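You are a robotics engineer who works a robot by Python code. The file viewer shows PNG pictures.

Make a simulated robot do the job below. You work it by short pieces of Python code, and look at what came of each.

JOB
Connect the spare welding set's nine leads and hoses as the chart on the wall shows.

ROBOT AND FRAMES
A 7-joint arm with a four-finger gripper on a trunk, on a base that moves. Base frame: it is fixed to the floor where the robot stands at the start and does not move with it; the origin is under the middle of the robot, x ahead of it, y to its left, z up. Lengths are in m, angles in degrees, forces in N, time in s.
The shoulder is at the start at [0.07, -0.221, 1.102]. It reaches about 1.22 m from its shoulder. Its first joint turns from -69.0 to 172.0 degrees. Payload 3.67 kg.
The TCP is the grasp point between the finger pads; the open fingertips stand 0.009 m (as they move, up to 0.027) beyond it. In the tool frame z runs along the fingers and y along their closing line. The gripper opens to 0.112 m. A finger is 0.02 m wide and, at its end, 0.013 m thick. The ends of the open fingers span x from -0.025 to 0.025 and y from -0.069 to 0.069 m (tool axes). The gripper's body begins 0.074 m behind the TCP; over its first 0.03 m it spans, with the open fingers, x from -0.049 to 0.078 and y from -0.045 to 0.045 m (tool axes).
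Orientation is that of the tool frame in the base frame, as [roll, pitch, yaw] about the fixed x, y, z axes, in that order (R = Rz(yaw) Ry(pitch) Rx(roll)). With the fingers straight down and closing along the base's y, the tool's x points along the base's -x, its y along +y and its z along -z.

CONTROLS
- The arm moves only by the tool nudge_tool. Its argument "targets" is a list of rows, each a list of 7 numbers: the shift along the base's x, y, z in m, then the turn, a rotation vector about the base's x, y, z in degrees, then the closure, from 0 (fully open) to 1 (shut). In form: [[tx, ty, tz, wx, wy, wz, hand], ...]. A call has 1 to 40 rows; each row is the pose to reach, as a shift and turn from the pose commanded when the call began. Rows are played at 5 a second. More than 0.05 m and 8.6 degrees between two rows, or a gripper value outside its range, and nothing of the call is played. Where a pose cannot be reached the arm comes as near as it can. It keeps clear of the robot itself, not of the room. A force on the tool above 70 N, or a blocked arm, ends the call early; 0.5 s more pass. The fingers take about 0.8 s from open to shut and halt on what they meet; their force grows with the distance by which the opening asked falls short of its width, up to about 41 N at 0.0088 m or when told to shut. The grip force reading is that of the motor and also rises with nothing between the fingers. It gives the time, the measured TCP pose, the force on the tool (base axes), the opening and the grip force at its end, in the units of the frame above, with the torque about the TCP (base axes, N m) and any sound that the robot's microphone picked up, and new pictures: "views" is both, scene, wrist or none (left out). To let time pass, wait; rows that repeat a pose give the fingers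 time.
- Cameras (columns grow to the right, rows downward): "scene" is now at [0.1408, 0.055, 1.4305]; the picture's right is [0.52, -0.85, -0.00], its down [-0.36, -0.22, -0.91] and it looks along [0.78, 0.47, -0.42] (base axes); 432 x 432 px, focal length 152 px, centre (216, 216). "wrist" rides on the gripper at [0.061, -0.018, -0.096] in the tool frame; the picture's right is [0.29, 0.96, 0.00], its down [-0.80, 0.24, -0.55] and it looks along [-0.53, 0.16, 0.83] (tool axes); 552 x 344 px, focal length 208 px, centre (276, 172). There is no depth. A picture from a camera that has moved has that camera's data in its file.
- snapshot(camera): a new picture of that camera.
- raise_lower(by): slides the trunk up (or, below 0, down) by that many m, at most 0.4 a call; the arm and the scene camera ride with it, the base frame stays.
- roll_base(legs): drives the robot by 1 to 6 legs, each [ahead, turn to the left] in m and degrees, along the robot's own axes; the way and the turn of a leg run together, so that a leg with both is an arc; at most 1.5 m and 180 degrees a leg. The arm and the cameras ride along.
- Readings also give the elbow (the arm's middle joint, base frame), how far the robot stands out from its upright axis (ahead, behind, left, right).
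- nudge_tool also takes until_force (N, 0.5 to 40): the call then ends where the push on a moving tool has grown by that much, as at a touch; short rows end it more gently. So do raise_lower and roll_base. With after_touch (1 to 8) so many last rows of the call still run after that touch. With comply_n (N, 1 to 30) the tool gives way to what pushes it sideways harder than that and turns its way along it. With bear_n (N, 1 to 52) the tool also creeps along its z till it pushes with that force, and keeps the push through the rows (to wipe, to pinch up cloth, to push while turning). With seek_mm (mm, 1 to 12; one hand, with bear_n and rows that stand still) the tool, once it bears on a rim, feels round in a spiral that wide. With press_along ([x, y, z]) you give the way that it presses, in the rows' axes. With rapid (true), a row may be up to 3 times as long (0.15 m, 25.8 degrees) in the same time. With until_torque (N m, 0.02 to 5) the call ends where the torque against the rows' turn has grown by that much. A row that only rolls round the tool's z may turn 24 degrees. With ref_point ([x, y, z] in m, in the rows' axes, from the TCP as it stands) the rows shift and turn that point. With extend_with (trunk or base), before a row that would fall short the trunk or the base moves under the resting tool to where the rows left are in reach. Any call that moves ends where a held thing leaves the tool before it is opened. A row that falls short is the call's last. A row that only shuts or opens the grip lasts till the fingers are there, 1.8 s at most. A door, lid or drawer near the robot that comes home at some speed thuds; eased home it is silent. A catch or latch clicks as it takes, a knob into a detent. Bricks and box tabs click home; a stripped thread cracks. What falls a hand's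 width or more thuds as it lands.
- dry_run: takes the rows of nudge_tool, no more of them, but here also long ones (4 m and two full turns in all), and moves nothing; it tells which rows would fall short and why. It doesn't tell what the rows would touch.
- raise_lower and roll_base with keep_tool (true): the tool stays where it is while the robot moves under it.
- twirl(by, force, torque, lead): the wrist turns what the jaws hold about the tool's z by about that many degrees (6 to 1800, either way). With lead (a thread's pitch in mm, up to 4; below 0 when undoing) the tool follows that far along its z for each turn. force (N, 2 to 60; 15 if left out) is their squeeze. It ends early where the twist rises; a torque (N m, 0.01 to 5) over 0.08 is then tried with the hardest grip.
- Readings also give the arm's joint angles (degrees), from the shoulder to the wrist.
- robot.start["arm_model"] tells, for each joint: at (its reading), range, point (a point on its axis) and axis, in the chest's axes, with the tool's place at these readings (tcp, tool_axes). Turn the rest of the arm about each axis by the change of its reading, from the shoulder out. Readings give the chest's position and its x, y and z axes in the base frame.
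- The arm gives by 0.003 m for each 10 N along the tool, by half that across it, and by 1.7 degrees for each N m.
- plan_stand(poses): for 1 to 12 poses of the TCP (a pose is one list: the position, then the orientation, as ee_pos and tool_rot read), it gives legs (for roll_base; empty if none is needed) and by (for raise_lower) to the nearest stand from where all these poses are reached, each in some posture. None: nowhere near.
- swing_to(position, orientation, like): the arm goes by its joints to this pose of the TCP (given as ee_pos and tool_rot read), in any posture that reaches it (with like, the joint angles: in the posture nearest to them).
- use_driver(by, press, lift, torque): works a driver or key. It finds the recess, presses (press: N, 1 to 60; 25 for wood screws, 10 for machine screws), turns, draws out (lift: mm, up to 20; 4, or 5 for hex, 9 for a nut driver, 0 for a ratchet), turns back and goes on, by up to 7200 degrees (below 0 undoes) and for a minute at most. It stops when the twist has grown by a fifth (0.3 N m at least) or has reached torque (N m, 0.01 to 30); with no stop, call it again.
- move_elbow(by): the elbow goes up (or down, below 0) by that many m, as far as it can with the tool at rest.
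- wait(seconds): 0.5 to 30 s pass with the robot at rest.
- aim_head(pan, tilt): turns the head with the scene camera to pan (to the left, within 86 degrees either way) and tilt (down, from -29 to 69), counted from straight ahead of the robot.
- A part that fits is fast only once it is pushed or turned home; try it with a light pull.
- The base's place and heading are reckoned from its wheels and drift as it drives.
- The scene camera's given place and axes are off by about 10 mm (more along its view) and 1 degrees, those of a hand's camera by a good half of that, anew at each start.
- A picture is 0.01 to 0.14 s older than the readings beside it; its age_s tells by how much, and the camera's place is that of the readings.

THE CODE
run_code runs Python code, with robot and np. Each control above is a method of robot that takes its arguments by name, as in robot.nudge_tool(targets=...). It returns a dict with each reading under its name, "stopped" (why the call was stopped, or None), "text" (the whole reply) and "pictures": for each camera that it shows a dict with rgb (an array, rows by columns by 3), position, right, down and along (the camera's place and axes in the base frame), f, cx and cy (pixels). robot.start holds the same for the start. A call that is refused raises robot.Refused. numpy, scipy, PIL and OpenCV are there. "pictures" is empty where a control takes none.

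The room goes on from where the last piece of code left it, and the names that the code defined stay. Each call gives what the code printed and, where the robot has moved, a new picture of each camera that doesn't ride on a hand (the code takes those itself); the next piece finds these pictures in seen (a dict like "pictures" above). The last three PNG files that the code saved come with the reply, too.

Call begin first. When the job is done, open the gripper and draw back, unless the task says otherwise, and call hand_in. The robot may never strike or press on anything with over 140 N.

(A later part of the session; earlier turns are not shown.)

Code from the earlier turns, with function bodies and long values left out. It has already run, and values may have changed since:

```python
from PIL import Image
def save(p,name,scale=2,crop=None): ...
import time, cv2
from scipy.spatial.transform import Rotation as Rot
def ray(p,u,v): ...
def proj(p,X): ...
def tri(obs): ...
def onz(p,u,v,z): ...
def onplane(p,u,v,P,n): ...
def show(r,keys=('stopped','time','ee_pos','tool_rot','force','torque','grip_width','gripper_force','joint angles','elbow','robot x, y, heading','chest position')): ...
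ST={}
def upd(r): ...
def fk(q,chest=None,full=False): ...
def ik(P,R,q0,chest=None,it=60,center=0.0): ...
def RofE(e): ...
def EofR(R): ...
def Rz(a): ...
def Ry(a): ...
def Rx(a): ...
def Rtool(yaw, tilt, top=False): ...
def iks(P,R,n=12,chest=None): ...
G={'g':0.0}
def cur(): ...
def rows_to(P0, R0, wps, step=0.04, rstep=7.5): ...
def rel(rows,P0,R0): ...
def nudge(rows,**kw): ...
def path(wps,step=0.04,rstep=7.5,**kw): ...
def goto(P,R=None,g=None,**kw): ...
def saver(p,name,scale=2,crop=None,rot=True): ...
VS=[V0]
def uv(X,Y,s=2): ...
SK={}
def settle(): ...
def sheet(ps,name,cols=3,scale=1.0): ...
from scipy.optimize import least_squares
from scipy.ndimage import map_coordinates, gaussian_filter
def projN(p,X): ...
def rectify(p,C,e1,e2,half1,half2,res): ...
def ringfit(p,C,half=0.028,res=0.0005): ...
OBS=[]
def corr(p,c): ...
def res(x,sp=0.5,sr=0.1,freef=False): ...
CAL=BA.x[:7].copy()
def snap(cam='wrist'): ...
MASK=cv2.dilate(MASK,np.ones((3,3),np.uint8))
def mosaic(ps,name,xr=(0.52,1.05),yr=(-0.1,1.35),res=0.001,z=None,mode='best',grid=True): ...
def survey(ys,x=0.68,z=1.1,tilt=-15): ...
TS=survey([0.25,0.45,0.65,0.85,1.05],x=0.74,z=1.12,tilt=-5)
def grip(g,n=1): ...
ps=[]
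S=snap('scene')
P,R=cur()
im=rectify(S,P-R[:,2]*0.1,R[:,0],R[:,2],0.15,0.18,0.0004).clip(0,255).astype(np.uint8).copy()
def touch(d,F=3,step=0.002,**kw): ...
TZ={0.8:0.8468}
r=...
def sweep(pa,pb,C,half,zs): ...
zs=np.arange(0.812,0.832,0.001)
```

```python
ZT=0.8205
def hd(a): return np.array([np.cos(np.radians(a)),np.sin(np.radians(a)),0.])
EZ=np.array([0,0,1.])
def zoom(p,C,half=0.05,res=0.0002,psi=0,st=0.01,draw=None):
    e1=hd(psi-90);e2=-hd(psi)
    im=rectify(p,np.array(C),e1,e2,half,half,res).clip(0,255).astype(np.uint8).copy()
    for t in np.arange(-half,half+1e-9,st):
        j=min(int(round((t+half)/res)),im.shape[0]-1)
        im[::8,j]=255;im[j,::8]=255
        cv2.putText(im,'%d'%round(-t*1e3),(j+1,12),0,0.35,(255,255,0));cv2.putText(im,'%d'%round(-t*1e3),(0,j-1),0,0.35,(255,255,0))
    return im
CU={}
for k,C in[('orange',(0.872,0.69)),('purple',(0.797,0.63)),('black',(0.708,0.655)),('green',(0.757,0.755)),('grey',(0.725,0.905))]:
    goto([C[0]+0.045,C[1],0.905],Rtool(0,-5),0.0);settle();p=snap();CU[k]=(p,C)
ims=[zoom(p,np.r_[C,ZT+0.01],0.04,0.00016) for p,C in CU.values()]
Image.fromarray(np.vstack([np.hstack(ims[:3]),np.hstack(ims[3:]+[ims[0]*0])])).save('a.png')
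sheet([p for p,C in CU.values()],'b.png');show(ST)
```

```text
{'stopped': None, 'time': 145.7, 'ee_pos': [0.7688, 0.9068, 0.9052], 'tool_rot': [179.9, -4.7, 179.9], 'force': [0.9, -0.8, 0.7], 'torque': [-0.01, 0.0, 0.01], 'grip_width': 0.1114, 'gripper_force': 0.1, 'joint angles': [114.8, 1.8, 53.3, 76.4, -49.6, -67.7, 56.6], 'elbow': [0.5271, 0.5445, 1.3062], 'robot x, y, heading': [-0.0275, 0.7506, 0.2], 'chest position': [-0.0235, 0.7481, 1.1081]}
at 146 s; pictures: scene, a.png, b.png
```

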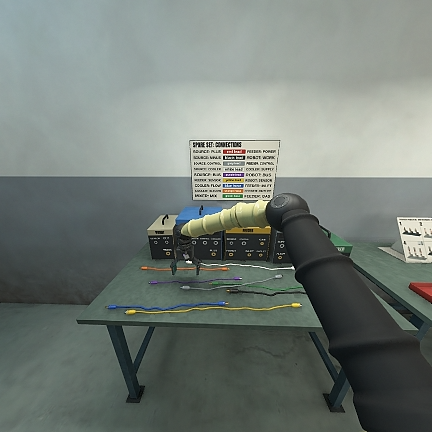

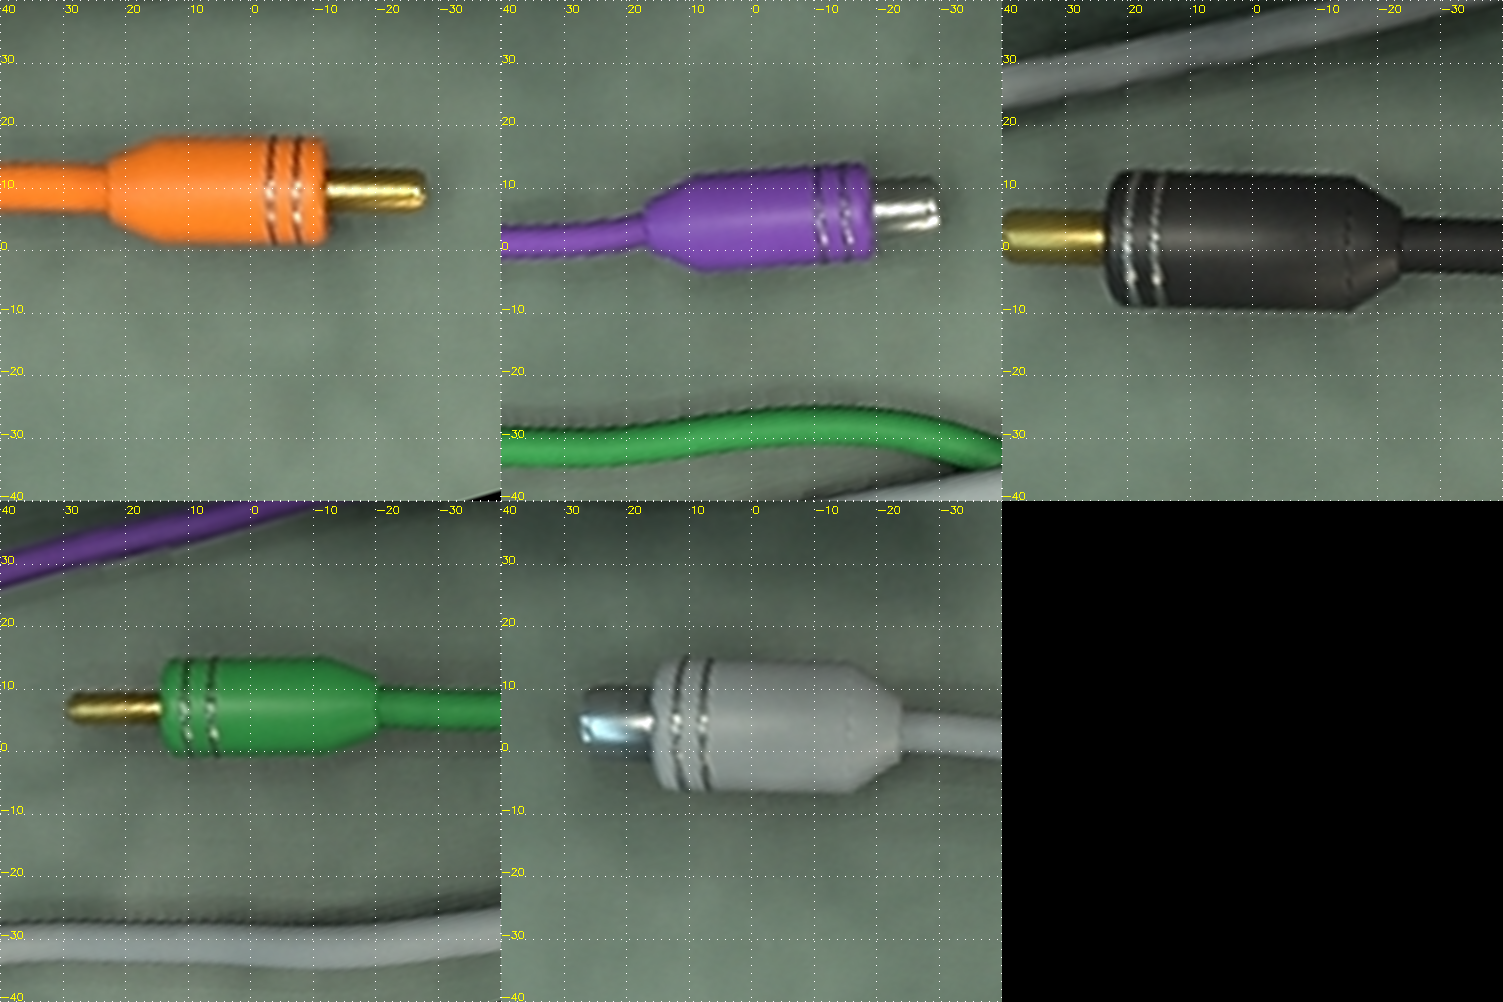

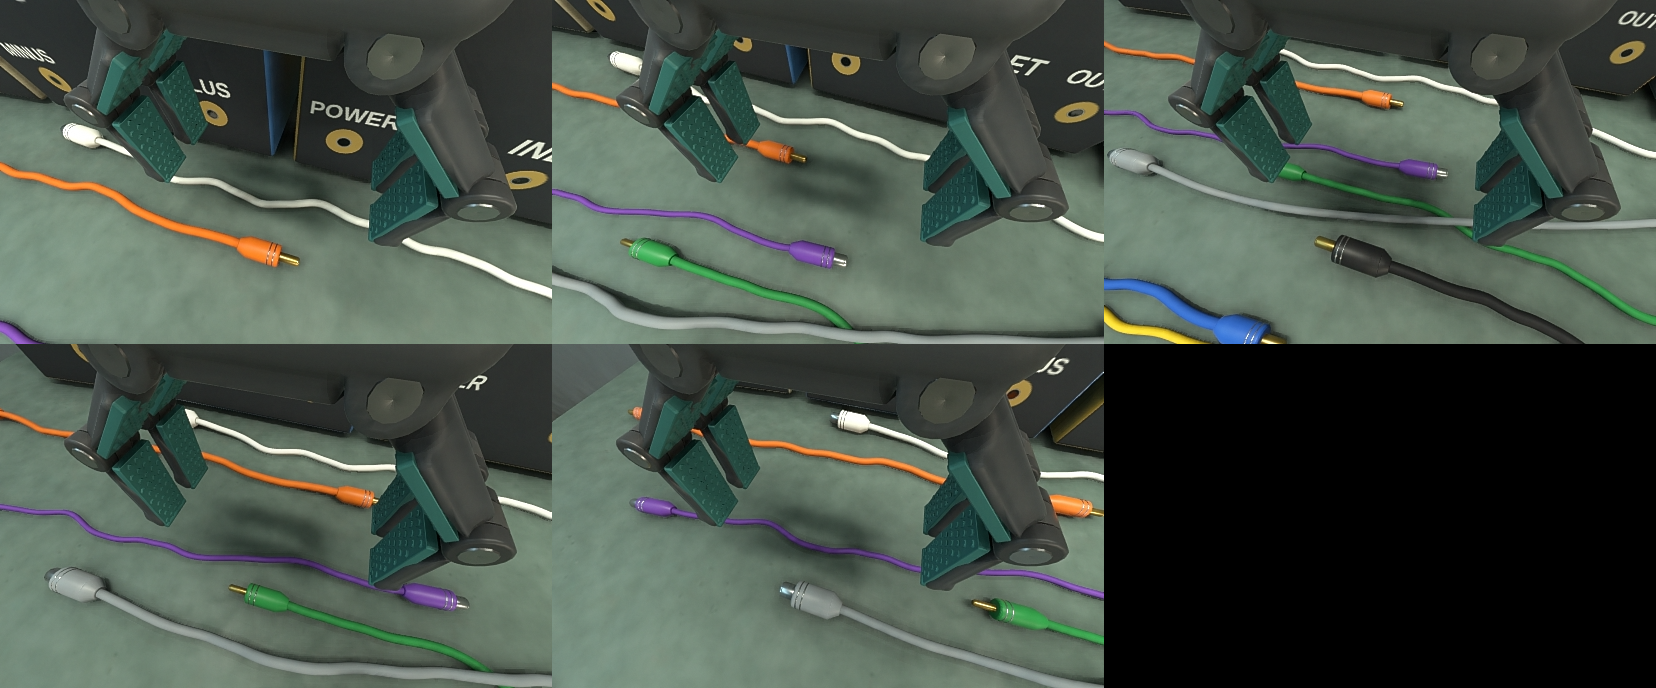

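```python
from scipy.optimize import minimize
# r body, cyl length, total length, tail r, pin r, pin length (mm)
PL={'orange':(8.5,27,35,5,3.25,16),'blue':(8.5,27,35,5,3.25,16),'purple':(8,28,36,4,4.5,11),'yellow':(8,28,36,4,4.5,11),
    'black':(11,38,46,5.5,4,19),'red':(11,38,46,5.5,4,19),'green':(8,26,34,4.5,2.5,15),'grey':(10.5,30,38,5,5.7,12),'white':(10.5,30,38,5,5.7,12)}
def axis_of(psi,pit=0): return hd(psi)*np.cos(np.radians(pit))+EZ*np.sin(np.radians(pit))
def hulls(p,col,F,a):
    r,lc,lt,rt,rp,lp=np.array(PL[col])/1e3
    b=np.cross(a,EZ);b/=np.linalg.norm(b);c=np.cross(a,b)
    t=np.linspace(0,2*np.pi,32,endpoint=False);circ=np.cos(t)[:,None]*b+np.sin(t)[:,None]*c
    body=np.vstack([F+a*s+circ*q for s,q in[(0,r-0.0012),(-0.0012,r),(-lc,r),(-lt,rt)]])
    pin=np.vstack([F+a*s+circ*q for s,q in[(0,rp),(lp-0.001,rp),(lp,rp-0.001)]])
    out=[]
    for X in(body,pin):
        u,v,z=projN(p,X);out.append(cv2.convexHull(np.c_[u,v].astype(np.float32))[:,0])
    return out
def sdist(h,U,V):
    h=h.astype(float);e=np.roll(h,-1,0)-h;n=np.c_[e[:,1],-e[:,0]];L=np.linalg.norm(n,axis=1);k=L>1e-6;n=n[k]/L[k,None];h=h[k]
    if ((h.mean(0)-h)*n).sum(1).mean()>0:n=-n
    return (U[:,None]*n[:,0]+V[:,None]*n[:,1]-(h*n).sum(1)).max(1)
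def plugfit(ps,col,F,psi,pit=0,free3=False,search=0.006):
    r=PL[col][0]/1e3;F=np.array([F[0],F[1],ZT+r if len(F)<3 else F[2]])
    def pose(x):
        if free3:return F+x[[0,1,3]]/1e3,axis_of(psi+x[2]*2,pit+x[4]*2)
        return F+np.r_[x[:2],0]/1e3,axis_of(psi+x[2]*2,pit)
    x=np.zeros(5 if free3 else 3)
    for it,blur in enumerate((2.0,1.0,0.6,0.6)):
        data=[]
        for p in ps:
            hb,hp=hulls(p,col,*pose(x))
            V,U=np.mgrid[0:344,0:552];U=U+0.5;V=V+0.5
            m=(U>hb[:,0].min()-14)&(U<hb[:,0].max()+14)&(V>hb[:,1].min()-14)&(V<hb[:,1].max()+14)
            if p['gw']>0.1:m&=MASK==0
            U,V=U[m],V[m];c=np.asarray(p['rgb']).astype(float)[m]
            L=np.log(c+12);ft=np.c_[L.mean(1),L[:,0]-L[:,1],L[:,2]-L[:,1]]
            d=sdist(hb,U,V);dp=sdist(hp,U,V)
            fg=d<-(3 if it==0 else 1.5);bg=(d>3)&(dp>3)
            def ll(sel):
                mu=np.median(ft[sel],0);dd=ft[sel]-mu;k=np.abs(dd).sum(1)<=np.percentile(np.abs(dd).sum(1),85)
                S=np.cov(dd[k].T)+np.diag([0.06,0.03,0.03])**2;e=ft-mu
                return -3*np.log(1+(e@np.linalg.inv(S)*e).sum(1)/4)-0.5*np.log(np.linalg.det(S))
            w=np.tanh((ll(fg)-ll(bg))/3)
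            if it>0:w[(dp<1)&(d>0)]=np.minimum(w[(dp<1)&(d>0)],0) if col not in('grey','white','yellow','orange') else 0
            data.append((p,U,V,w))
        def cost(x):
            return -sum((w/(1+np.exp(np.clip(sdist(hulls(p,col,*pose(x))[0],U,V)/blur,-30,30)))).sum() for p,U,V,w in data)
        o=minimize(cost,x,method='Nelder-Mead',options=dict(initial_simplex=np.vstack([x,x+np.eye(len(x))*(2.5 if it==0 else 0.7)]),xatol=0.03,fatol=0.02));x=o.x
    Fo,a=pose(x)
    return Fo,np.degrees(np.arctan2(a[1],a[0])),np.degrees(np.arcsin(a[2]))
def overlay(p,col,F,psi,pit=0,half=50,sc=5):
    hs=hulls(p,col,F,axis_of(psi,pit));c=np.vstack(hs).mean(0).round().astype(int)
    im=cv2.copyMakeBorder(np.asarray(p['rgb']),400,400,400,400,cv2.BORDER_CONSTANT)[c[1]-half+400:c[1]+half+400,c[0]-half+400:c[0]+half+400]
    im=cv2.resize(im,None,fx=sc,fy=sc,interpolation=cv2.INTER_CUBIC)
    for h in hs:cv2.polylines(im,[np.round((h-c+half)*sc-0.5).astype(np.int32)],True,(0,255,255),1)
    return np.rot90(im,2)
ims=[]
for k,F,psi in[('orange',(0.8815,0.678),-90),('purple',(0.803,0.611),-86),('black',(0.710,0.677),90),('green',(0.764,0.769),90),('grey',(0.729,0.92),90)]:
    t=time.time();o=plugfit([CU[k][0]],k,F,psi);print(k,o,round(time.time()-t,1));ims.append(overlay(CU[k][0],k,*o))
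Image.fromarray(np.vstack([np.hstack(ims[:3]),np.hstack(ims[3:]+[ims[0]*0])])).save('a.png')
```

```text
orange (array([0.8816, 0.6782, 0.829 ]), np.float64(-90.34170490856823), np.float64(0.0)) 1.1
purple (array([0.8033, 0.6112, 0.8285]), np.float64(-85.70427305573217), np.float64(0.0)) 0.8
black (array([0.7099, 0.676 , 0.8315]), np.float64(88.65533223564334), np.float64(0.0)) 1.1
green (array([0.7641, 0.7681, 0.8285]), np.float64(90.61453708092945), np.float64(0.0)) 0.8
grey (array([0.7291, 0.9193, 0.831 ]), np.float64(88.64037847972087), np.float64(0.0)) 0.9
at 146 s; pictures: a.png
```

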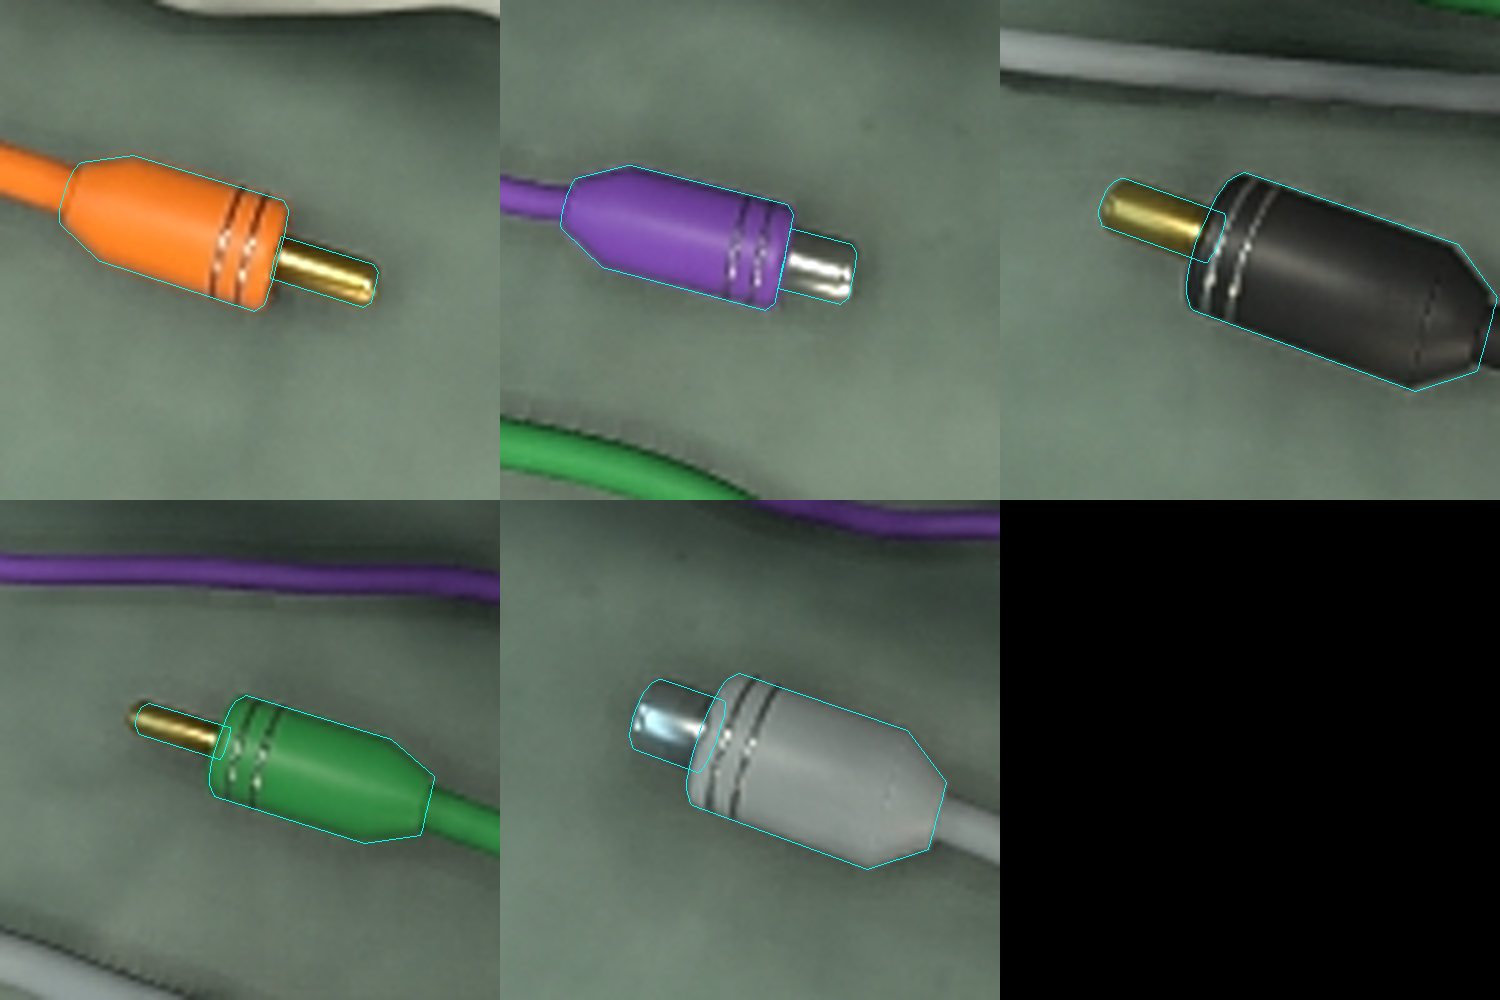

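```python
PL['green']=(8,26,34,4.5,2.5,16)
allp=[corr(v,CAL) for v in VS[1:]]+TS+[p for p,C in CU.values()]
HP=np.array([p['R'].T@(p['position']-p['P']) for p in allp]);HR=Rot.from_matrix([p['R'].T@np.c_[p['right'],p['down'],p['along']] for p in allp])
HEp=HP.mean(0);HEr=HR.mean().as_matrix();print(HEp,HP.std(0),np.degrees((HR*HR.mean().inv()).as_rotvec().std(0)))
def snap(cam='wrist'):
    p=dict(robot.snapshot(camera=cam)['pictures'][cam]);P,R=cur();p['gw']=ST['grip_width']
    if cam!='wrist':p['P'],p['R']=P,R;return p
    q=corr(p,CAL);R2=np.c_[q['right'],q['down'],q['along']]@HEr.T;P2=q['position']-R2@HEp
    if np.linalg.norm(P-P2)<0.004:
        R=Rot.from_matrix([R,R2]).mean().as_matrix();P=(P+P2)/2
    else: P,R=P2,R2
    ST['ee_pos']=list(P);ST['tool_rot']=list(EofR(R))
    q['P'],q['R']=P,R;q['position']=P+R@HEp;q['right'],q['down'],q['along']=(R@HEr).T
    return q
ZTIP=0.0265
def gof(w): return float(np.clip(1-w/0.112,0,1))
def grasp_pose(col,F,psi,th=7,d=0.042,pit=0):
    R=Rtool(psi,th+pit);t=np.radians(th+pit)
    P=np.array(F)-hd(psi)*d;P[2]=ZT+0.025*abs(np.sin(t))+ZTIP*np.cos(t)+0.0003
    return P,R
def look(col,F,psi,th=7,h=0.05,fwd=0.03,g=0.45,name='a.png',move=True):
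    F=np.array([F[0],F[1],ZT+PL[col][0]/1e3])
    P,R=grasp_pose(col,F,psi,th)
    if move:
        r=goto(P+EZ*h+hd(psi)*(fwd+0.02),R,g)
        if r['stopped']:return
    settle();p=snap();o=plugfit([p],col,F,psi)
    print(col,o[0],round(o[1],1));
    Image.fromarray(np.hstack([cv2.resize(np.rot90(p['rgb'],2),(802,500),interpolation=cv2.INTER_CUBIC),overlay(p,col,*o)])).save(name)
    G['look']=p
    return o[0],o[1]
r=goto([0.72,0.7,0.95],Rtool(45,7),0.45)
Fk,pk=look('black',(0.710,0.676),88.7);show(ST)
```

```text
[ 0.0642 -0.0206 -0.0973] [0.0007 0.0008 0.0007] [0.0704 0.086  0.0593]
black [0.7107 0.6779 0.8315] 88.7
{'stopped': None, 'time': 149.5, 'ee_pos': [np.float64(0.7079556321360919), np.float64(0.6810554549155241), np.float64(0.9015000024316324)], 'tool_rot': [np.float64(-179.98518248741254), np.float64(6.830851904288896), np.float64(-91.14210473575912)], 'force': [0.1, 0.4, -0.1], 'torque': [0.03, -0.01, 0.01], 'grip_width': 0.0621, 'gripper_force': 0.1, 'joint angles': [115.7, 32.6, 57.3, 104.2, -68.9, -62.1, -28.1], 'elbow': [0.4682, 0.2744, 1.29], 'robot x, y, heading': [-0.0275, 0.7506, 0.2], 'chest position': [-0.0233, 0.7485, 1.11]}
at 150 s; pictures: scene, a.png
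```

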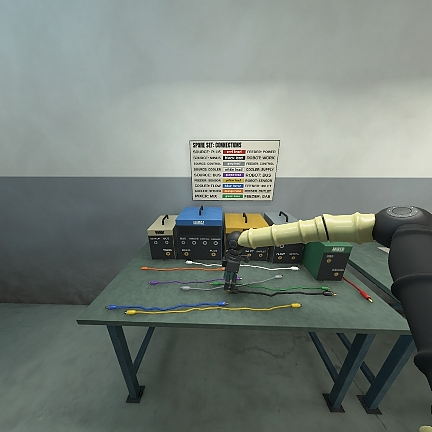

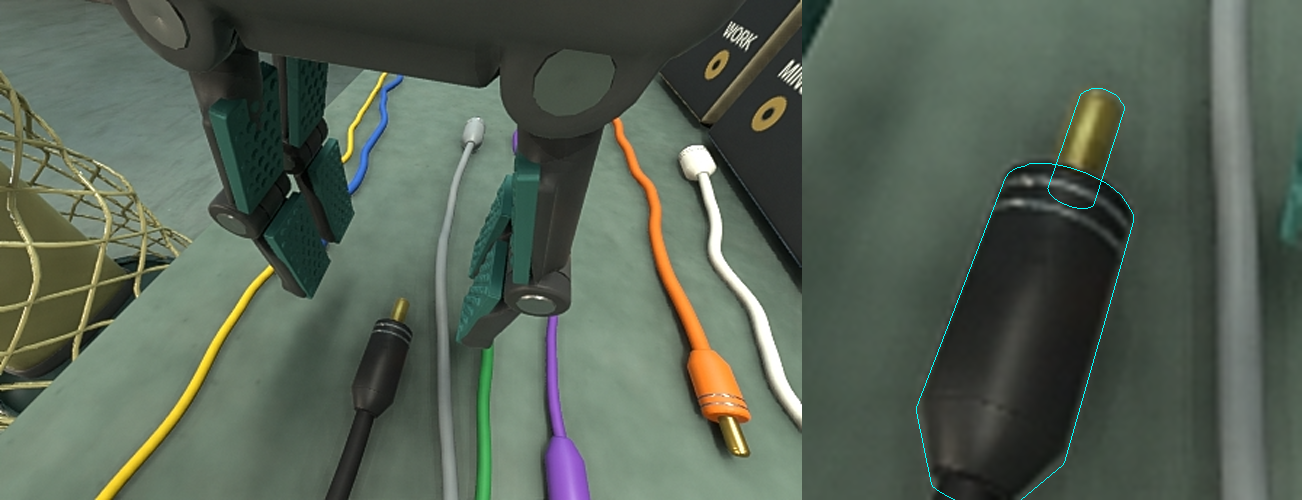

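```python
G['P'],G['R']=cur()
def cmd(): return G['P'].copy(),G['R'].copy()
def resync(w=1.0):
    P,R=cur();G['P']=G['P']+(P-G['P'])*w
    G['R']=Rot.from_rotvec(Rot.from_matrix(R@G['R'].T).as_rotvec()*w).as_matrix()@G['R']
def nudge(rows,quiet=False,**kw):
    r=upd(robot.nudge_tool(targets=rows,**kw));G['g']=rows[-1][6]
    std=('time','ee_pos','tool_rot','force:','torque:','grip_width','gripper_force','joint','elbow','trunk travel','robot x','stands out','chest','head pan','force, mean','mean')
    for l in r['text'].split('\n'):
        if not l.startswith(std) and not quiet: print('  !!',l)
    if r['stopped'] or any(k in kw for k in('bear_n','comply_n','seek_mm')):
        resync()
    else:
        a=np.array(rows[-1]);G['P']=G['P']+a[:3];G['R']=Rot.from_rotvec(np.radians(a[3:6])).as_matrix()@G['R']
    return r
def path(wps,step=0.04,rstep=7.5,**kw):
    P0,R0=cmd()
    wps=[(w[0],w[1],G['g'] if len(w)<3 or w[2] is None else w[2]) for w in wps]
    rows=rows_to(P0,R0,wps,step,rstep);i=0
    while i<len(rows):
        j=i+1
        while j<len(rows) and j-i<38 and np.degrees(Rot.from_matrix(rows[j][1]@R0.T).magnitude())<150: j+=1
        r=nudge(rel(rows[i:j],P0,R0),**kw)
        if r['stopped']: return r
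        P0,R0=rows[j-1][0],rows[j-1][1];i=j
    return r
def goto(P,R=None,g=None,**kw):
    return path([(P,cmd()[1] if R is None else R,g)],**kw)
def settle(w=0.5):
    r=upd(robot.wait(seconds=0.5))
    if w:
        if np.linalg.norm(cur()[0]-G['P'])>0.004: print('  cmd off by',cur()[0]-G['P']);w=1
        resync(w)
    return r
def show(r=None):
    r=ST;f=lambda a,n:np.round(np.array(a,float),n).tolist()
    print('t',r['time'],'P',f(r['ee_pos'],4),'rot',f(r['tool_rot'],1),'F',r['force'],'T',r['torque'],'w',r['grip_width'],r['gripper_force'],'q',f(r['joint angles'],0),'elb',f(r['elbow'],2),'lean',r['chest axes'][1][2])
H={}
def pick(col,F,psi,th=7,d=0.042,gap=0.007,lift=0.03,pit=0):
    P,R=grasp_pose(col,F,psi,th,d,pit);g=gof(2*PL[col][0]/1e3+2*gap)
    goto(P+EZ*0.03,R,g);goto(P+EZ*0.018,R,g);settle()
    r=goto(P-EZ*0.0015,R,g,step=0.0015,until_force=2.0,quiet=True);settle(0)
    z=cur()[0][2];print('down: stopped',bool(r['stopped']),'dz mm',round((z-P[2])*1e3,1),'F',ST['force'])
    if z-P[2]>0.0025: print('HIGH CONTACT, not closing');return False
    Pc,Rc=cmd()
    if ST['force'][2]>1.5: nudge([[0,0,0.0004,0,0,0,g]])
    nudge([[0,0,0,0,0,0,gof(2*PL[col][0]/1e3-0.002)]]);grip(1.0);settle(0);show()
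    Pm,Rm=cur();Pm[2]=P[2]
    Ft=Rm.T@(np.array(F)-Pm);Ft[1]=0;a=Rm.T@axis_of(psi,pit);a[1]=0;a/=np.linalg.norm(a)
    H.update(col=col,F=Ft,a=a,w=ST['grip_width']);print('in hand',Ft,a)
    if lift:
        goto(cmd()[0]+EZ*lift,step=0.01);settle();show()
    return True
def held(p=None):
    P,R=cur() if p is None else (p['P'],p['R'])
    a=R@H['a'];return P+R@H['F'],np.degrees(np.arctan2(a[1],a[0])),np.degrees(np.arcsin(a[2]))
def handview(name='a.png',half=60):
    p=snap();G['hv']=p
    Image.fromarray(np.hstack([cv2.resize(np.rot90(p['rgb'],2),(963,600),interpolation=cv2.INTER_CUBIC),overlay(p,H['col'],*held(p),half=half,sc=300//half)])).save(name)
    return p
if pick('black',Fk,pk,th=9,d=0.041,gap=0.006): handview()
```

```text
down: stopped True dz mm 1.3 F [0.2, 0.8, 0.2]
t 157.2 P [0.7102, 0.6371, 0.8522] rot [179.9, 9.2, -91.3] F [0.3, 0.2, 1.2] T [0.03, -0.02, 0.03] w 0.0219 37.6 q [112.0, 37.0, 55.0, 105.0, -72.0, -58.0, -32.0] elb [0.46, 0.24, 1.26] lean 0.0004
in hand [-0.0372  0.      0.0257] [-0.9871  0.      0.1599]
t 158.7 P [0.7098, 0.636, 0.8808] rot [179.9, 9.2, -91.3] F [-0.1, -0.3, -0.6] T [0.01, 0.02, 0.02] w 0.0219 37.5 q [115.0, 38.0, 56.0, 105.0, -70.0, -60.0, -32.0] elb [0.45, 0.24, 1.27] lean 0.0004
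at 159 s; pictures: scene, a.png
```

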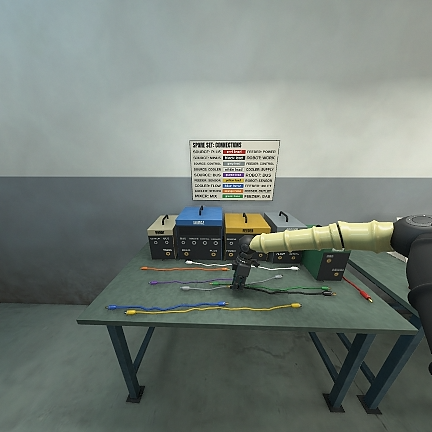

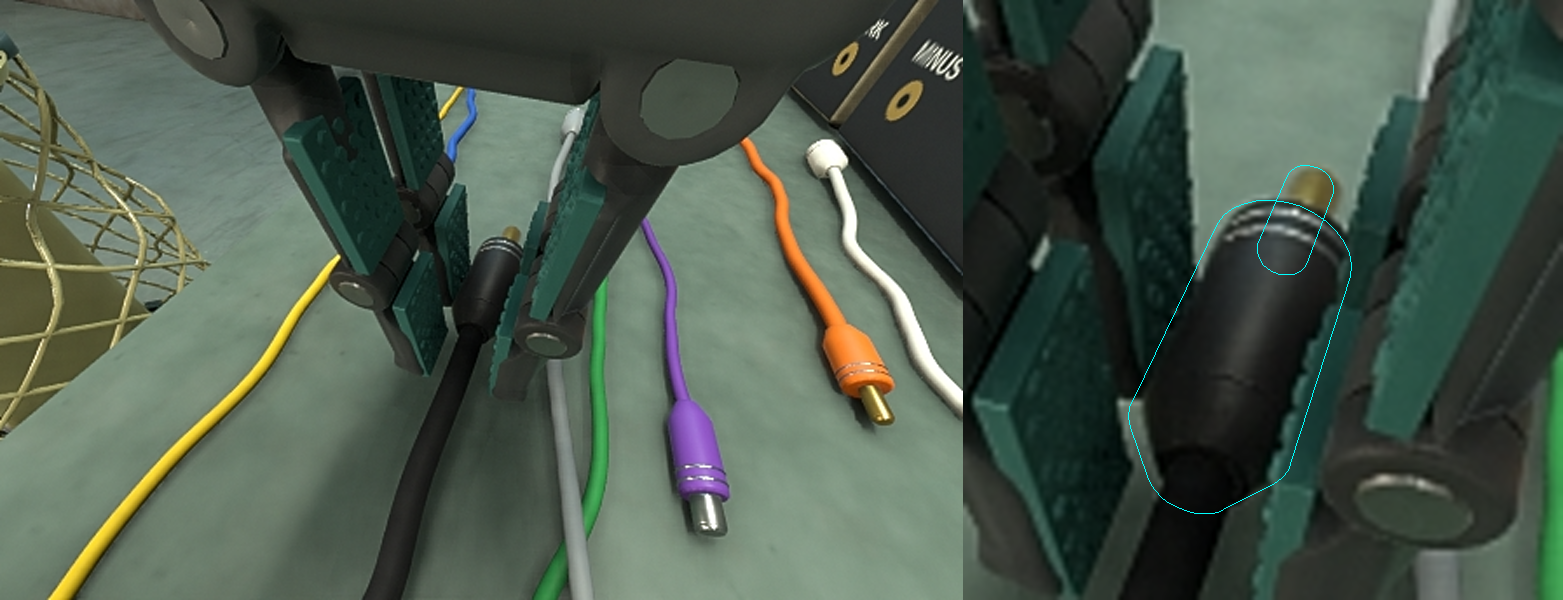

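```python
Pm=np.array([0.7102,0.6371,0.8519]);Rm=RofE([179.9,9.2,-91.3]);H['F']=Rm.T@(Fk-Pm);H['F'][1]=0;print(H)
ch=np.array(ST['chest position'])
tests={'R_SENSOR':(SK['R_SENSOR']+[-0.042,0,0.02],Rtool(3,7)),'R_WORK':(SK['R_WORK']+[-0.042,0,0.02],Rtool(3,7)),'S_PLUS':(SK['S_PLUS']+[-0.042,0,0.02],Rtool(0,7)),'C_RETURN':(SK['C_RETURN']+[-0.042,0,0.02],Rtool(0,7)),'MIX':(SK['M_MIX']+[-0.042,0,0.02],Rtool(0,7)),
'yelL':([0.595,1.1,0.85],Rtool(90,7)),'blueL':([0.617,1.19,0.85],Rtool(90,7)),'blueR':([0.64,0.74,0.85],Rtool(-90,7)),'yelR':([0.635,0.4,0.85],Rtool(-90,7)),'red':([0.71,0.01,0.85],Rtool(180,7))}
for dx,dy in((0,0),(0.15,0)):
    print(dx,dy)
    for k,(P,R) in tests.items():
        q,e=ik(np.array(P),R,[125,15,35,90,-50,-55,50-np.degrees(np.arctan2(-R[1,0],-R[0,0]))],chest=ch+[dx,dy,0],it=100,center=0.3)
        print(' ',k,q.round(),round(e,4),fk(q,ch+[dx,dy,0],True)[2][3].round(2))
```

```text
{'col': 'black', 'F': array([-0.037 ,  0.    ,  0.0267]), 'a': array([-0.9871,  0.    ,  0.1599]), 'w': 0.0219}
0 0
  R_SENSOR [102. -18.  61.  22. -57. -82.  43.] 0.1872 [0.52 0.72 1.19]
  R_WORK [ 93. -23.  62.  10. -64. -82.  34.] 0.1481 [0.51 0.76 1.12]
  S_PLUS [110.   9.  51.  64. -60. -65.  44.] 0.0 [0.54 0.48 1.26]
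  C_RETURN [119.  40.  33.  69. -55. -60.  10.] 0.0 [0.42 0.21 1.28]
  MIX [129.  66.  47.  87. -77. -78.  15.] 0.0 [0.25 0.06 1.24]
  yelL [103.  -6.  72.  87. -76. -65.  -1.] 0.0 [0.55 0.62 1.21]
  blueL [ 98. -15.  75.  72. -76. -70.  -6.] 0.0 [0.54 0.7  1.17]
  blueR [139. -10.  20. 109. -24. -34. 132.] 0.0 [0.41 0.63 1.47]
  yelR [141.   7.  -7. 115. -19. -25.  97.] 0.0 [0.4  0.46 1.49]
  red [ 104.   69.   64.   70.  -81.  -87. -172.] 0.0472 [0.26 0.05 1.15]
0.15 0
  R_SENSOR [107. -18.  72.  50. -69. -80.  62.] 0.0 [0.66 0.72 1.24]
  R_WORK [104. -10.  68.  63. -73. -73.  66.] 0.0 [0.69 0.65 1.22]
  S_PLUS [117.  17.  52.  93. -69. -59.  63.] 0.0 [0.66 0.41 1.32]
  C_RETURN [125.  61.  42.  96. -78. -67.  27.] 0.0 [0.44 0.08 1.25]
  MIX [149.  11. -37. 108.  24. -38. -55.] 0.0 [0.48 0.41 1.53]
  yelL [104.  -7.  75. 104. -82. -64.  18.] 0.0 [0.7  0.63 1.22]
  blueL [100. -15.  78.  89. -82. -68.  13.] 0.0 [0.68 0.7  1.19]
  blueR [149. -16.  23. 128. -15. -21. 132.] 0.0 [0.48 0.69 1.52]
  yelR [148.   3. -13. 135. -12. -11.  89.] 0.0 [0.51 0.49 1.53]
  red [ 114.   87.   60.   92.  -89.  -91. -172.] 0.0187 [0.26 0.01 1.12]
at 159 s; pictures: none, as the robot has not moved
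```

```python
goto(cmd()[0]+EZ*0.02)
r=upd(robot.roll_base(legs=[[0.16,0]],keep_tool=True));print(r['stopped'],r['robot x, y, heading'],r['stands out']);settle(1);show()
wps=[([0.69,0.8,0.91],Rtool(90,9)),([0.685,1.0,0.91],Rtool(90,9)),([0.69,1.17,0.91],Rtool(80,9))]
def dry(wps):
    P0,R0=cmd();w=[(np.array(x[0],float),x[1],G['g']) for x in wps]
    rows=rel(rows_to(P0,R0,w,0.1,15),P0,R0)
    t=robot.dry_run(targets=rows[:40])['text'];print(t);return 'every row' in t
if dry(wps+[([0.78,1.18,0.91],Rtool(30,9)),([0.87,1.068,0.9],Rtool(3,9))]):
    path(wps,step=0.025);settle();show()
    S=snap('scene');save(S,'b.png',4,(60,190,380,360));handview()
```

```text
None [0.1367, 0.7496, 0.4] [0.631, 0.28, 0.3, 0.66]
t 163.7 P [0.7118, 0.6392, 0.9012] rot [179.9, 9.2, -91.2] F [-0.2, -0.7, -0.4] T [0.0, 0.02, 0.0] w 0.0219 37.8 q [122.0, 45.0, 54.0, 128.0, -76.0, -58.0, -16.0] elb [0.55, 0.19, 1.3] lean 0.0004
every row is in reach
t 169.4 P [0.6892, 1.1699, 0.909] rot [179.9, 9.3, -99.9] F [0.1, -0.1, -0.5] T [0.02, 0.01, 0.01] w 0.0219 37.5 q [114.0, -14.0, 70.0, 88.0, -66.0, -58.0, 13.0] elb [0.67, 0.69, 1.3] lean -0.0002
at 169 s; pictures: scene, b.png, a.png
```

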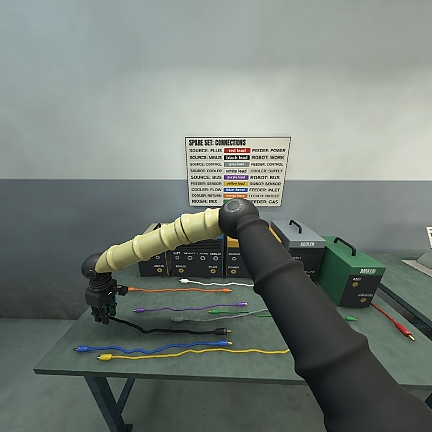

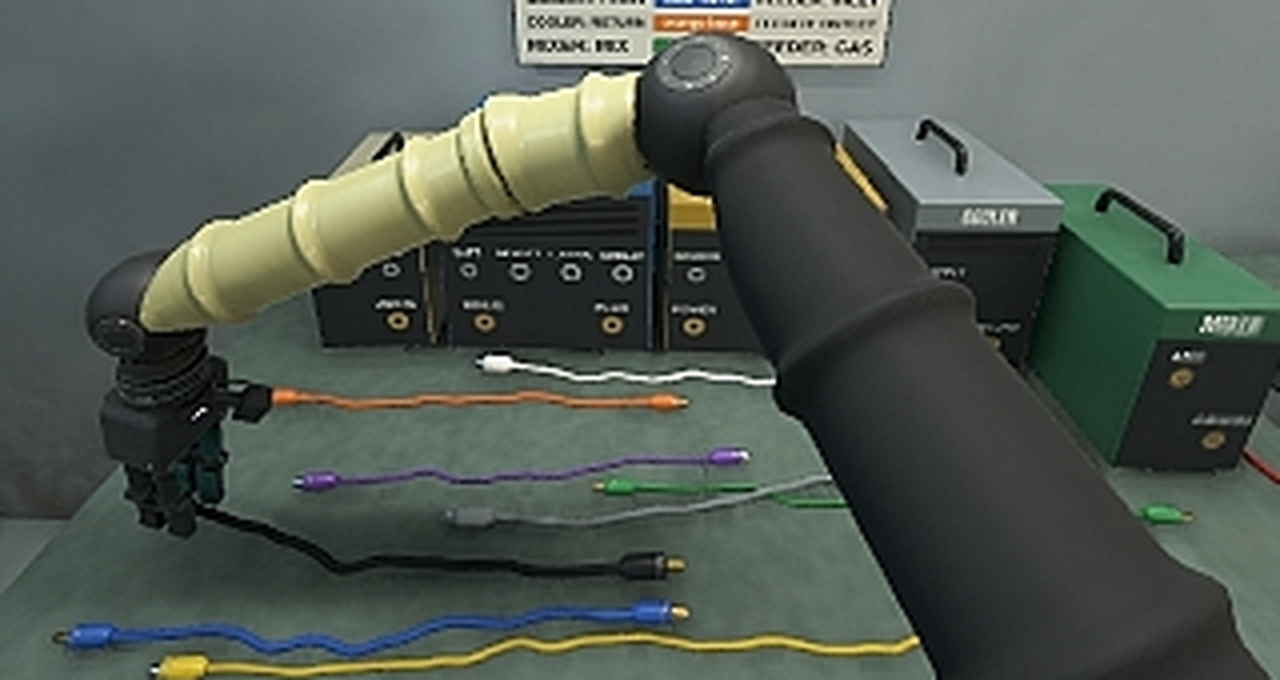

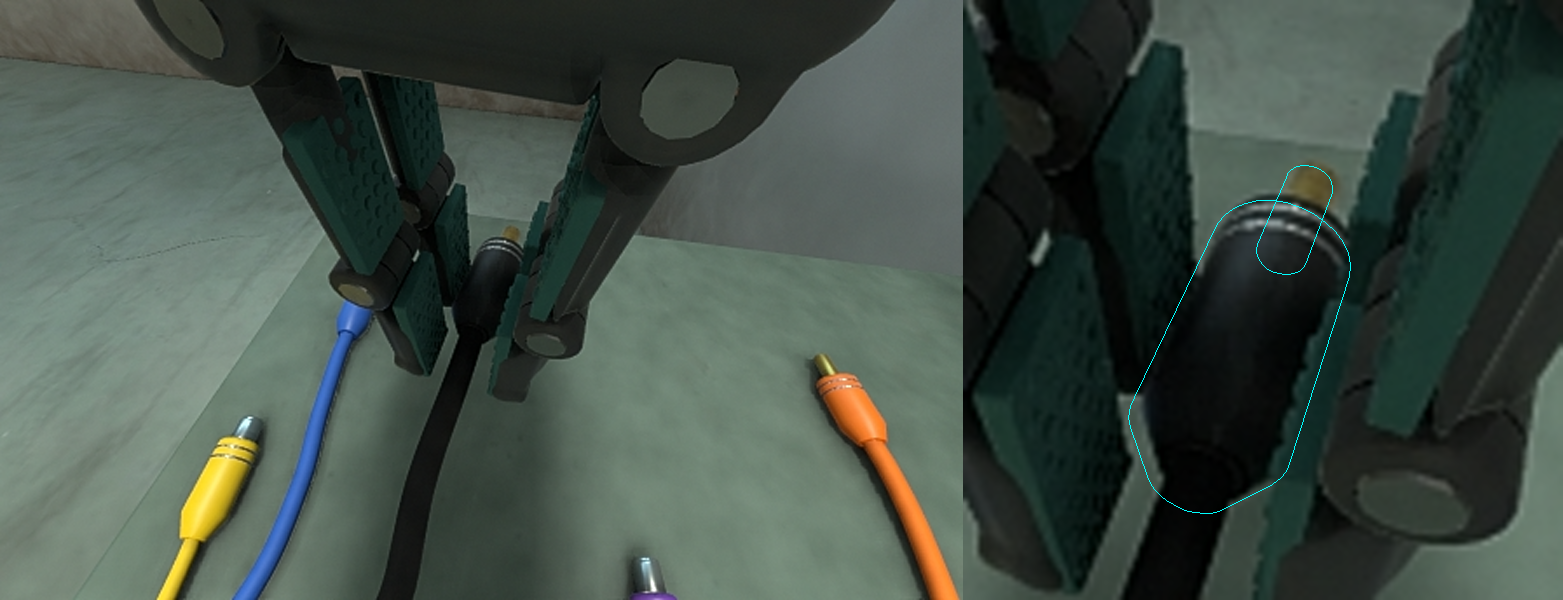

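```python
def ringobs(ps,half=0.028,keys=None):
    out=[]
    for i,v in enumerate(ps):
        for k,C in SK.items():
            if keys and k not in keys:continue
            o=ringfit(v,C,half)
            if o and o['q']>0.955 and abs(o['ro']-RO[k])<0.7 and 2<o['ri']<9 and o['co'][0]>30: out.append((i,k,o))
    return out
RO={k:np.median([o['ro'] for i,kk,o in OBS if kk==k]) for k in SK}
YAW={'R':3.0,'S':-1.25,'F':-1.25,'C':-0.3,'M':-1.4}
def localize(ps,apply=True,half=0.028):
    ob=ringobs(ps,half);c0=np.mean([SK[k] for i,k,o in ob],0)
    def T(x,X): return Rz(x[3])@(X-c0)+c0+x[:3]/1e3
    def f(x):
        D=x[4:].reshape(-1,6);cams=[corr(v,D[i]) for i,v in enumerate(ps)]
        return np.r_[np.concatenate([(proj(cams[i],T(x,SK[k]))-o['uv'])/0.2 for i,k,o in ob]),(D[:,:3]/0.4).ravel(),(D[:,3:]/0.07).ravel(),x[:2]/20,x[2]/0.5,x[3]/2]
    o=least_squares(f,np.zeros(4+6*len(ps)),loss='soft_l1',f_scale=2)
    print('obs',[(i,k) for i,k,_ in ob]);print('shift mm,deg',o.x[:4].round(2),'+-',np.sqrt(np.diag(np.linalg.inv(o.jac.T@o.jac)))[:4].round(2),'rms',np.sqrt(np.mean(o.fun[:2*len(ob)]**2))*0.2)
    if apply:
        for k in SK:SK[k]=T(o.x,SK[k])
        for k in YAW:YAW[k]+=o.x[3]
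    return ob
LP=[]
for P,R in[([0.75,1.16,0.96],Rtool(35,15)),([0.81,1.13,0.96],Rtool(15,25)),([0.85,1.10,0.95],Rtool(0,25)),([0.87,1.07,0.92],Rtool(3,9))]:
    goto(P,R,step=0.025);settle();LP.append(snap())
show();sheet(LP,'a.png',2,1.3)
ob=localize(LP,apply=False)
```

```text
t 177.2 P [0.8708, 1.0699, 0.9197] rot [180.0, 9.0, -177.3] F [-0.3, 0.5, -0.9] T [0.06, -0.04, 0.0] w 0.0219 37.7 q [118.0, -11.0, 57.0, 77.0, -59.0, -60.0, 72.0] elb [0.66, 0.66, 1.33] lean 0.0
obs [(0, 'R_SENSOR'), (0, 'R_WORK'), (1, 'R_BUS'), (1, 'R_WORK'), (1, 'S_MINUS'), (2, 'R_SENSOR'), (2, 'S_BUS'), (2, 'S_MINUS'), (3, 'S_BUS'), (3, 'S_MINUS')]
shift mm,deg [0.52 1.86 0.26 0.22] +- [0.38 0.28 0.25 0.21] rms 0.06760081952797058
at 177 s; pictures: scene, a.png
```

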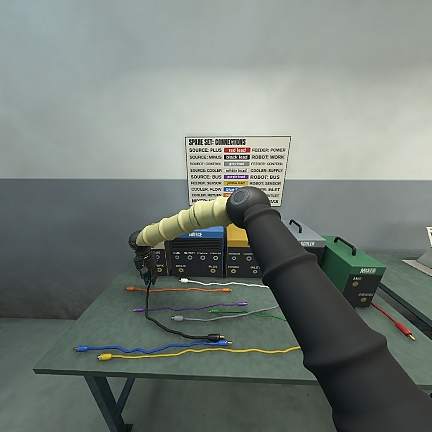

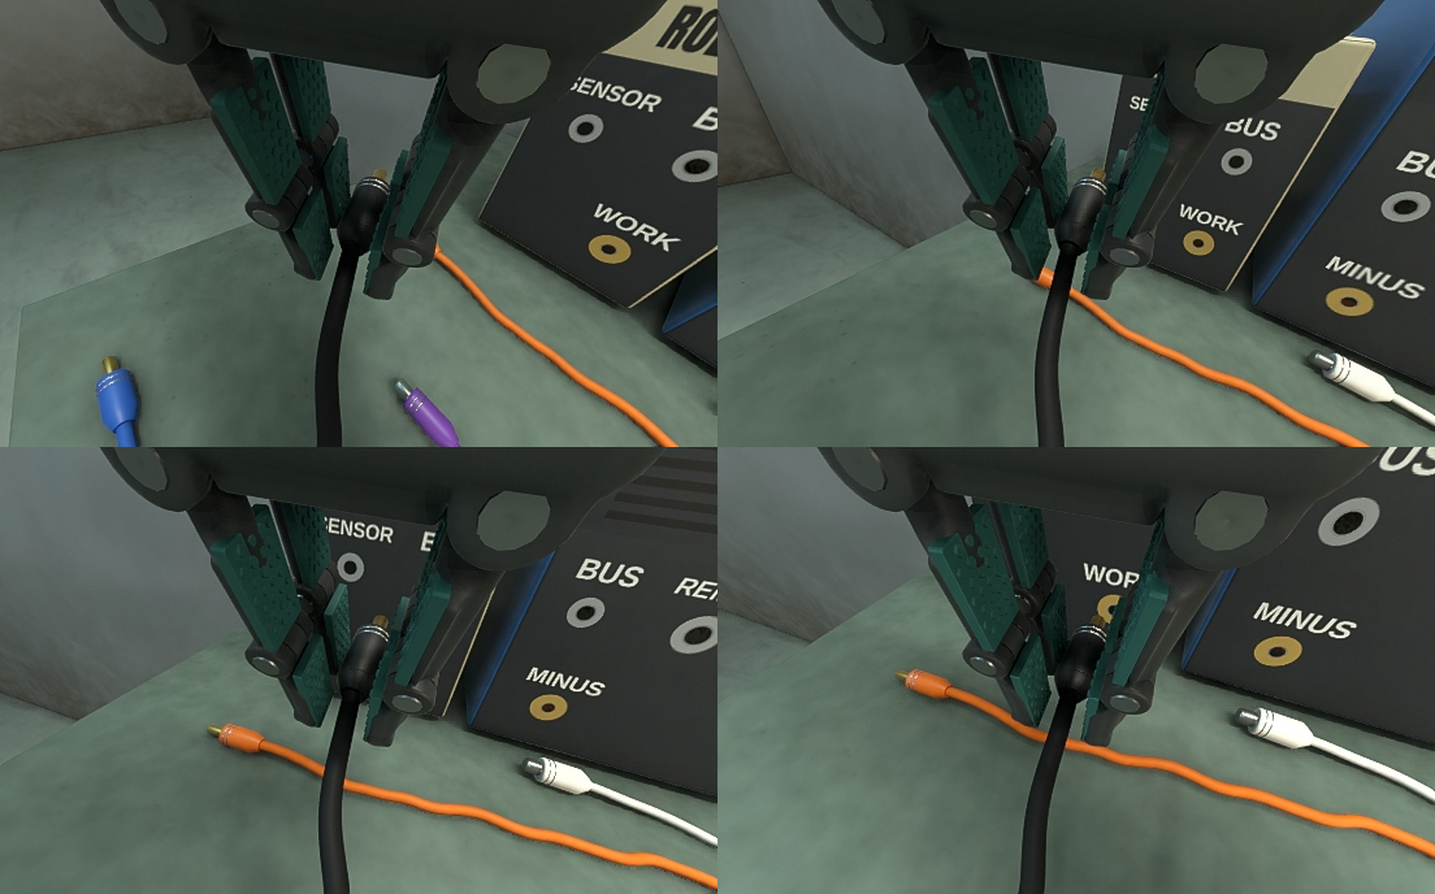

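```python
ob=localize(LP)
def ins_pose(k,s,off=(0,0)):
    # pose with the pin's tip s in front of the face (negative: inside); off: left, up
    yaw=YAW[k[0]];n=hd(yaw);lp=PL[H['col']][5]/1e3
    th=np.degrees(np.arctan2(H['a'][2],-H['a'][0]));R=Rtool(yaw,th)
    F=SK[k]-n*(lp+s)+hd(yaw+90)*off[0]+EZ*off[1]
    return F-R@H['F'],R
def state(k):
    F,psi,pit=held();yaw=YAW[k[0]];lp=PL[H['col']][5]/1e3
    T=F+axis_of(psi,pit)*lp-SK[k];f=np.array(ST['force'])
    s=np.array([T@hd(yaw),T@hd(yaw+90),T[2]])*1e3
    print('tip depth/left/up mm',s.round(1),'of',lp*1e3,'F',f,'T',ST['torque'],'w',ST['grip_width']);return s
def sockview(k,name='a.png'):
    p=snap();G['hv']=p;half=40;sc=8
    F,psi,pit=held(p);hs=hulls(p,H['col'],F,axis_of(psi,pit))
    t=np.linspace(0,2*np.pi,40);yaw=YAW[k[0]]
    rs=[np.c_[projN(p,SK[k]+r/1e3*(np.cos(t)[:,None]*hd(yaw+90)+np.sin(t)[:,None]*EZ))[:2]] for r in(RO[k],PL[H['col']][4]+0.7)]
    c=hs[1].mean(0).round().astype(int)
    im=np.asarray(p['rgb'])[c[1]-half:c[1]+half,c[0]-half:c[0]+half]
    im=cv2.resize(im,None,fx=sc,fy=sc,interpolation=cv2.INTER_CUBIC);im=(255*(im/255.)**0.75).astype(np.uint8);im2=im.copy()
    for h in hs:cv2.polylines(im2,[np.round((h-c+half)*sc-0.5).astype(np.int32)],True,(0,255,255),1)
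    for h in rs:cv2.polylines(im2,[np.round((h-c+half)*sc-0.5).astype(np.int32)],True,(255,0,255),1)
    Image.fromarray(np.hstack([cv2.resize(np.rot90(p['rgb'],2),(1027,640),interpolation=cv2.INTER_CUBIC)[:,150:850],np.rot90(im2,2)])).save(name)
    return p
def aim(k,s=0.006,off=(0,0),step=0.02):
    P,R=ins_pose(k,s,off);goto(P,R,step=step);settle();snap();resync(0.6);goto(P,R);settle(0.3);snap();return state(k)
k='R_WORK'
goto(*ins_pose(k,0.03),step=0.02);aim(k);sockview(k)
```

```text
obs [(0, 'R_SENSOR'), (0, 'R_WORK'), (1, 'R_BUS'), (1, 'R_WORK'), (1, 'S_MINUS'), (2, 'R_SENSOR'), (2, 'S_BUS'), (2, 'S_MINUS'), (3, 'S_BUS'), (3, 'S_MINUS')]
shift mm,deg [0.52 1.86 0.26 0.22] +- [0.38 0.28 0.25 0.21] rms 0.06760081952797058
tip depth/left/up mm [-6.1  0.3  0.4] of 19.0 F [-0.1 -0.8 -1.4] T [0.01, 0.01, 0.05] w 0.0219
at 180 s; pictures: scene, a.png
```

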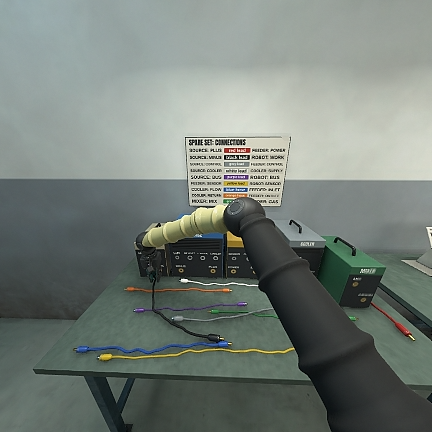

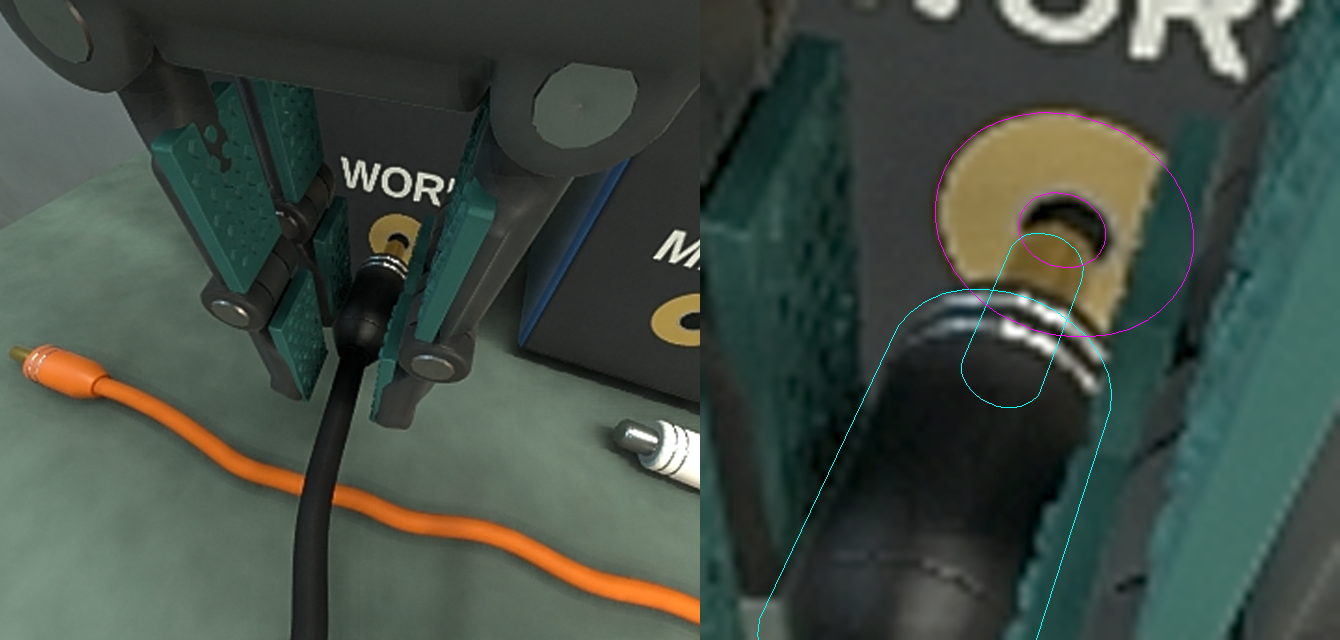

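```python
def push(k,dist,F,step=0.001):
    n=hd(YAW[k[0]]);N=int(np.ceil(abs(dist)/step))
    r=nudge([list(map(float,np.r_[n*dist*i/N,0,0,0,G['g']])) for i in range(1,N+1)],until_force=F)
    return state(k)
push(k,0.026,6);settle(0);state(k);sockview(k)
```

```text
!! stopped in row 17: the force on the tool changed by as much as was asked; the commanded pose now lies on the row's line, as far along as the tool got
tip depth/left/up mm [ 7.6  0.5 -0.8] of 19.0 F [-0.2  0.2 -0.2] T [0.04, 0.12, 0.06] w 0.0219
tip depth/left/up mm [ 7.7  0.5 -0.7] of 19.0 F [-1.9 -1.8 -3.3] T [-0.03, 0.14, 0.03] w 0.0219
at 185 s; pictures: scene, a.png
```

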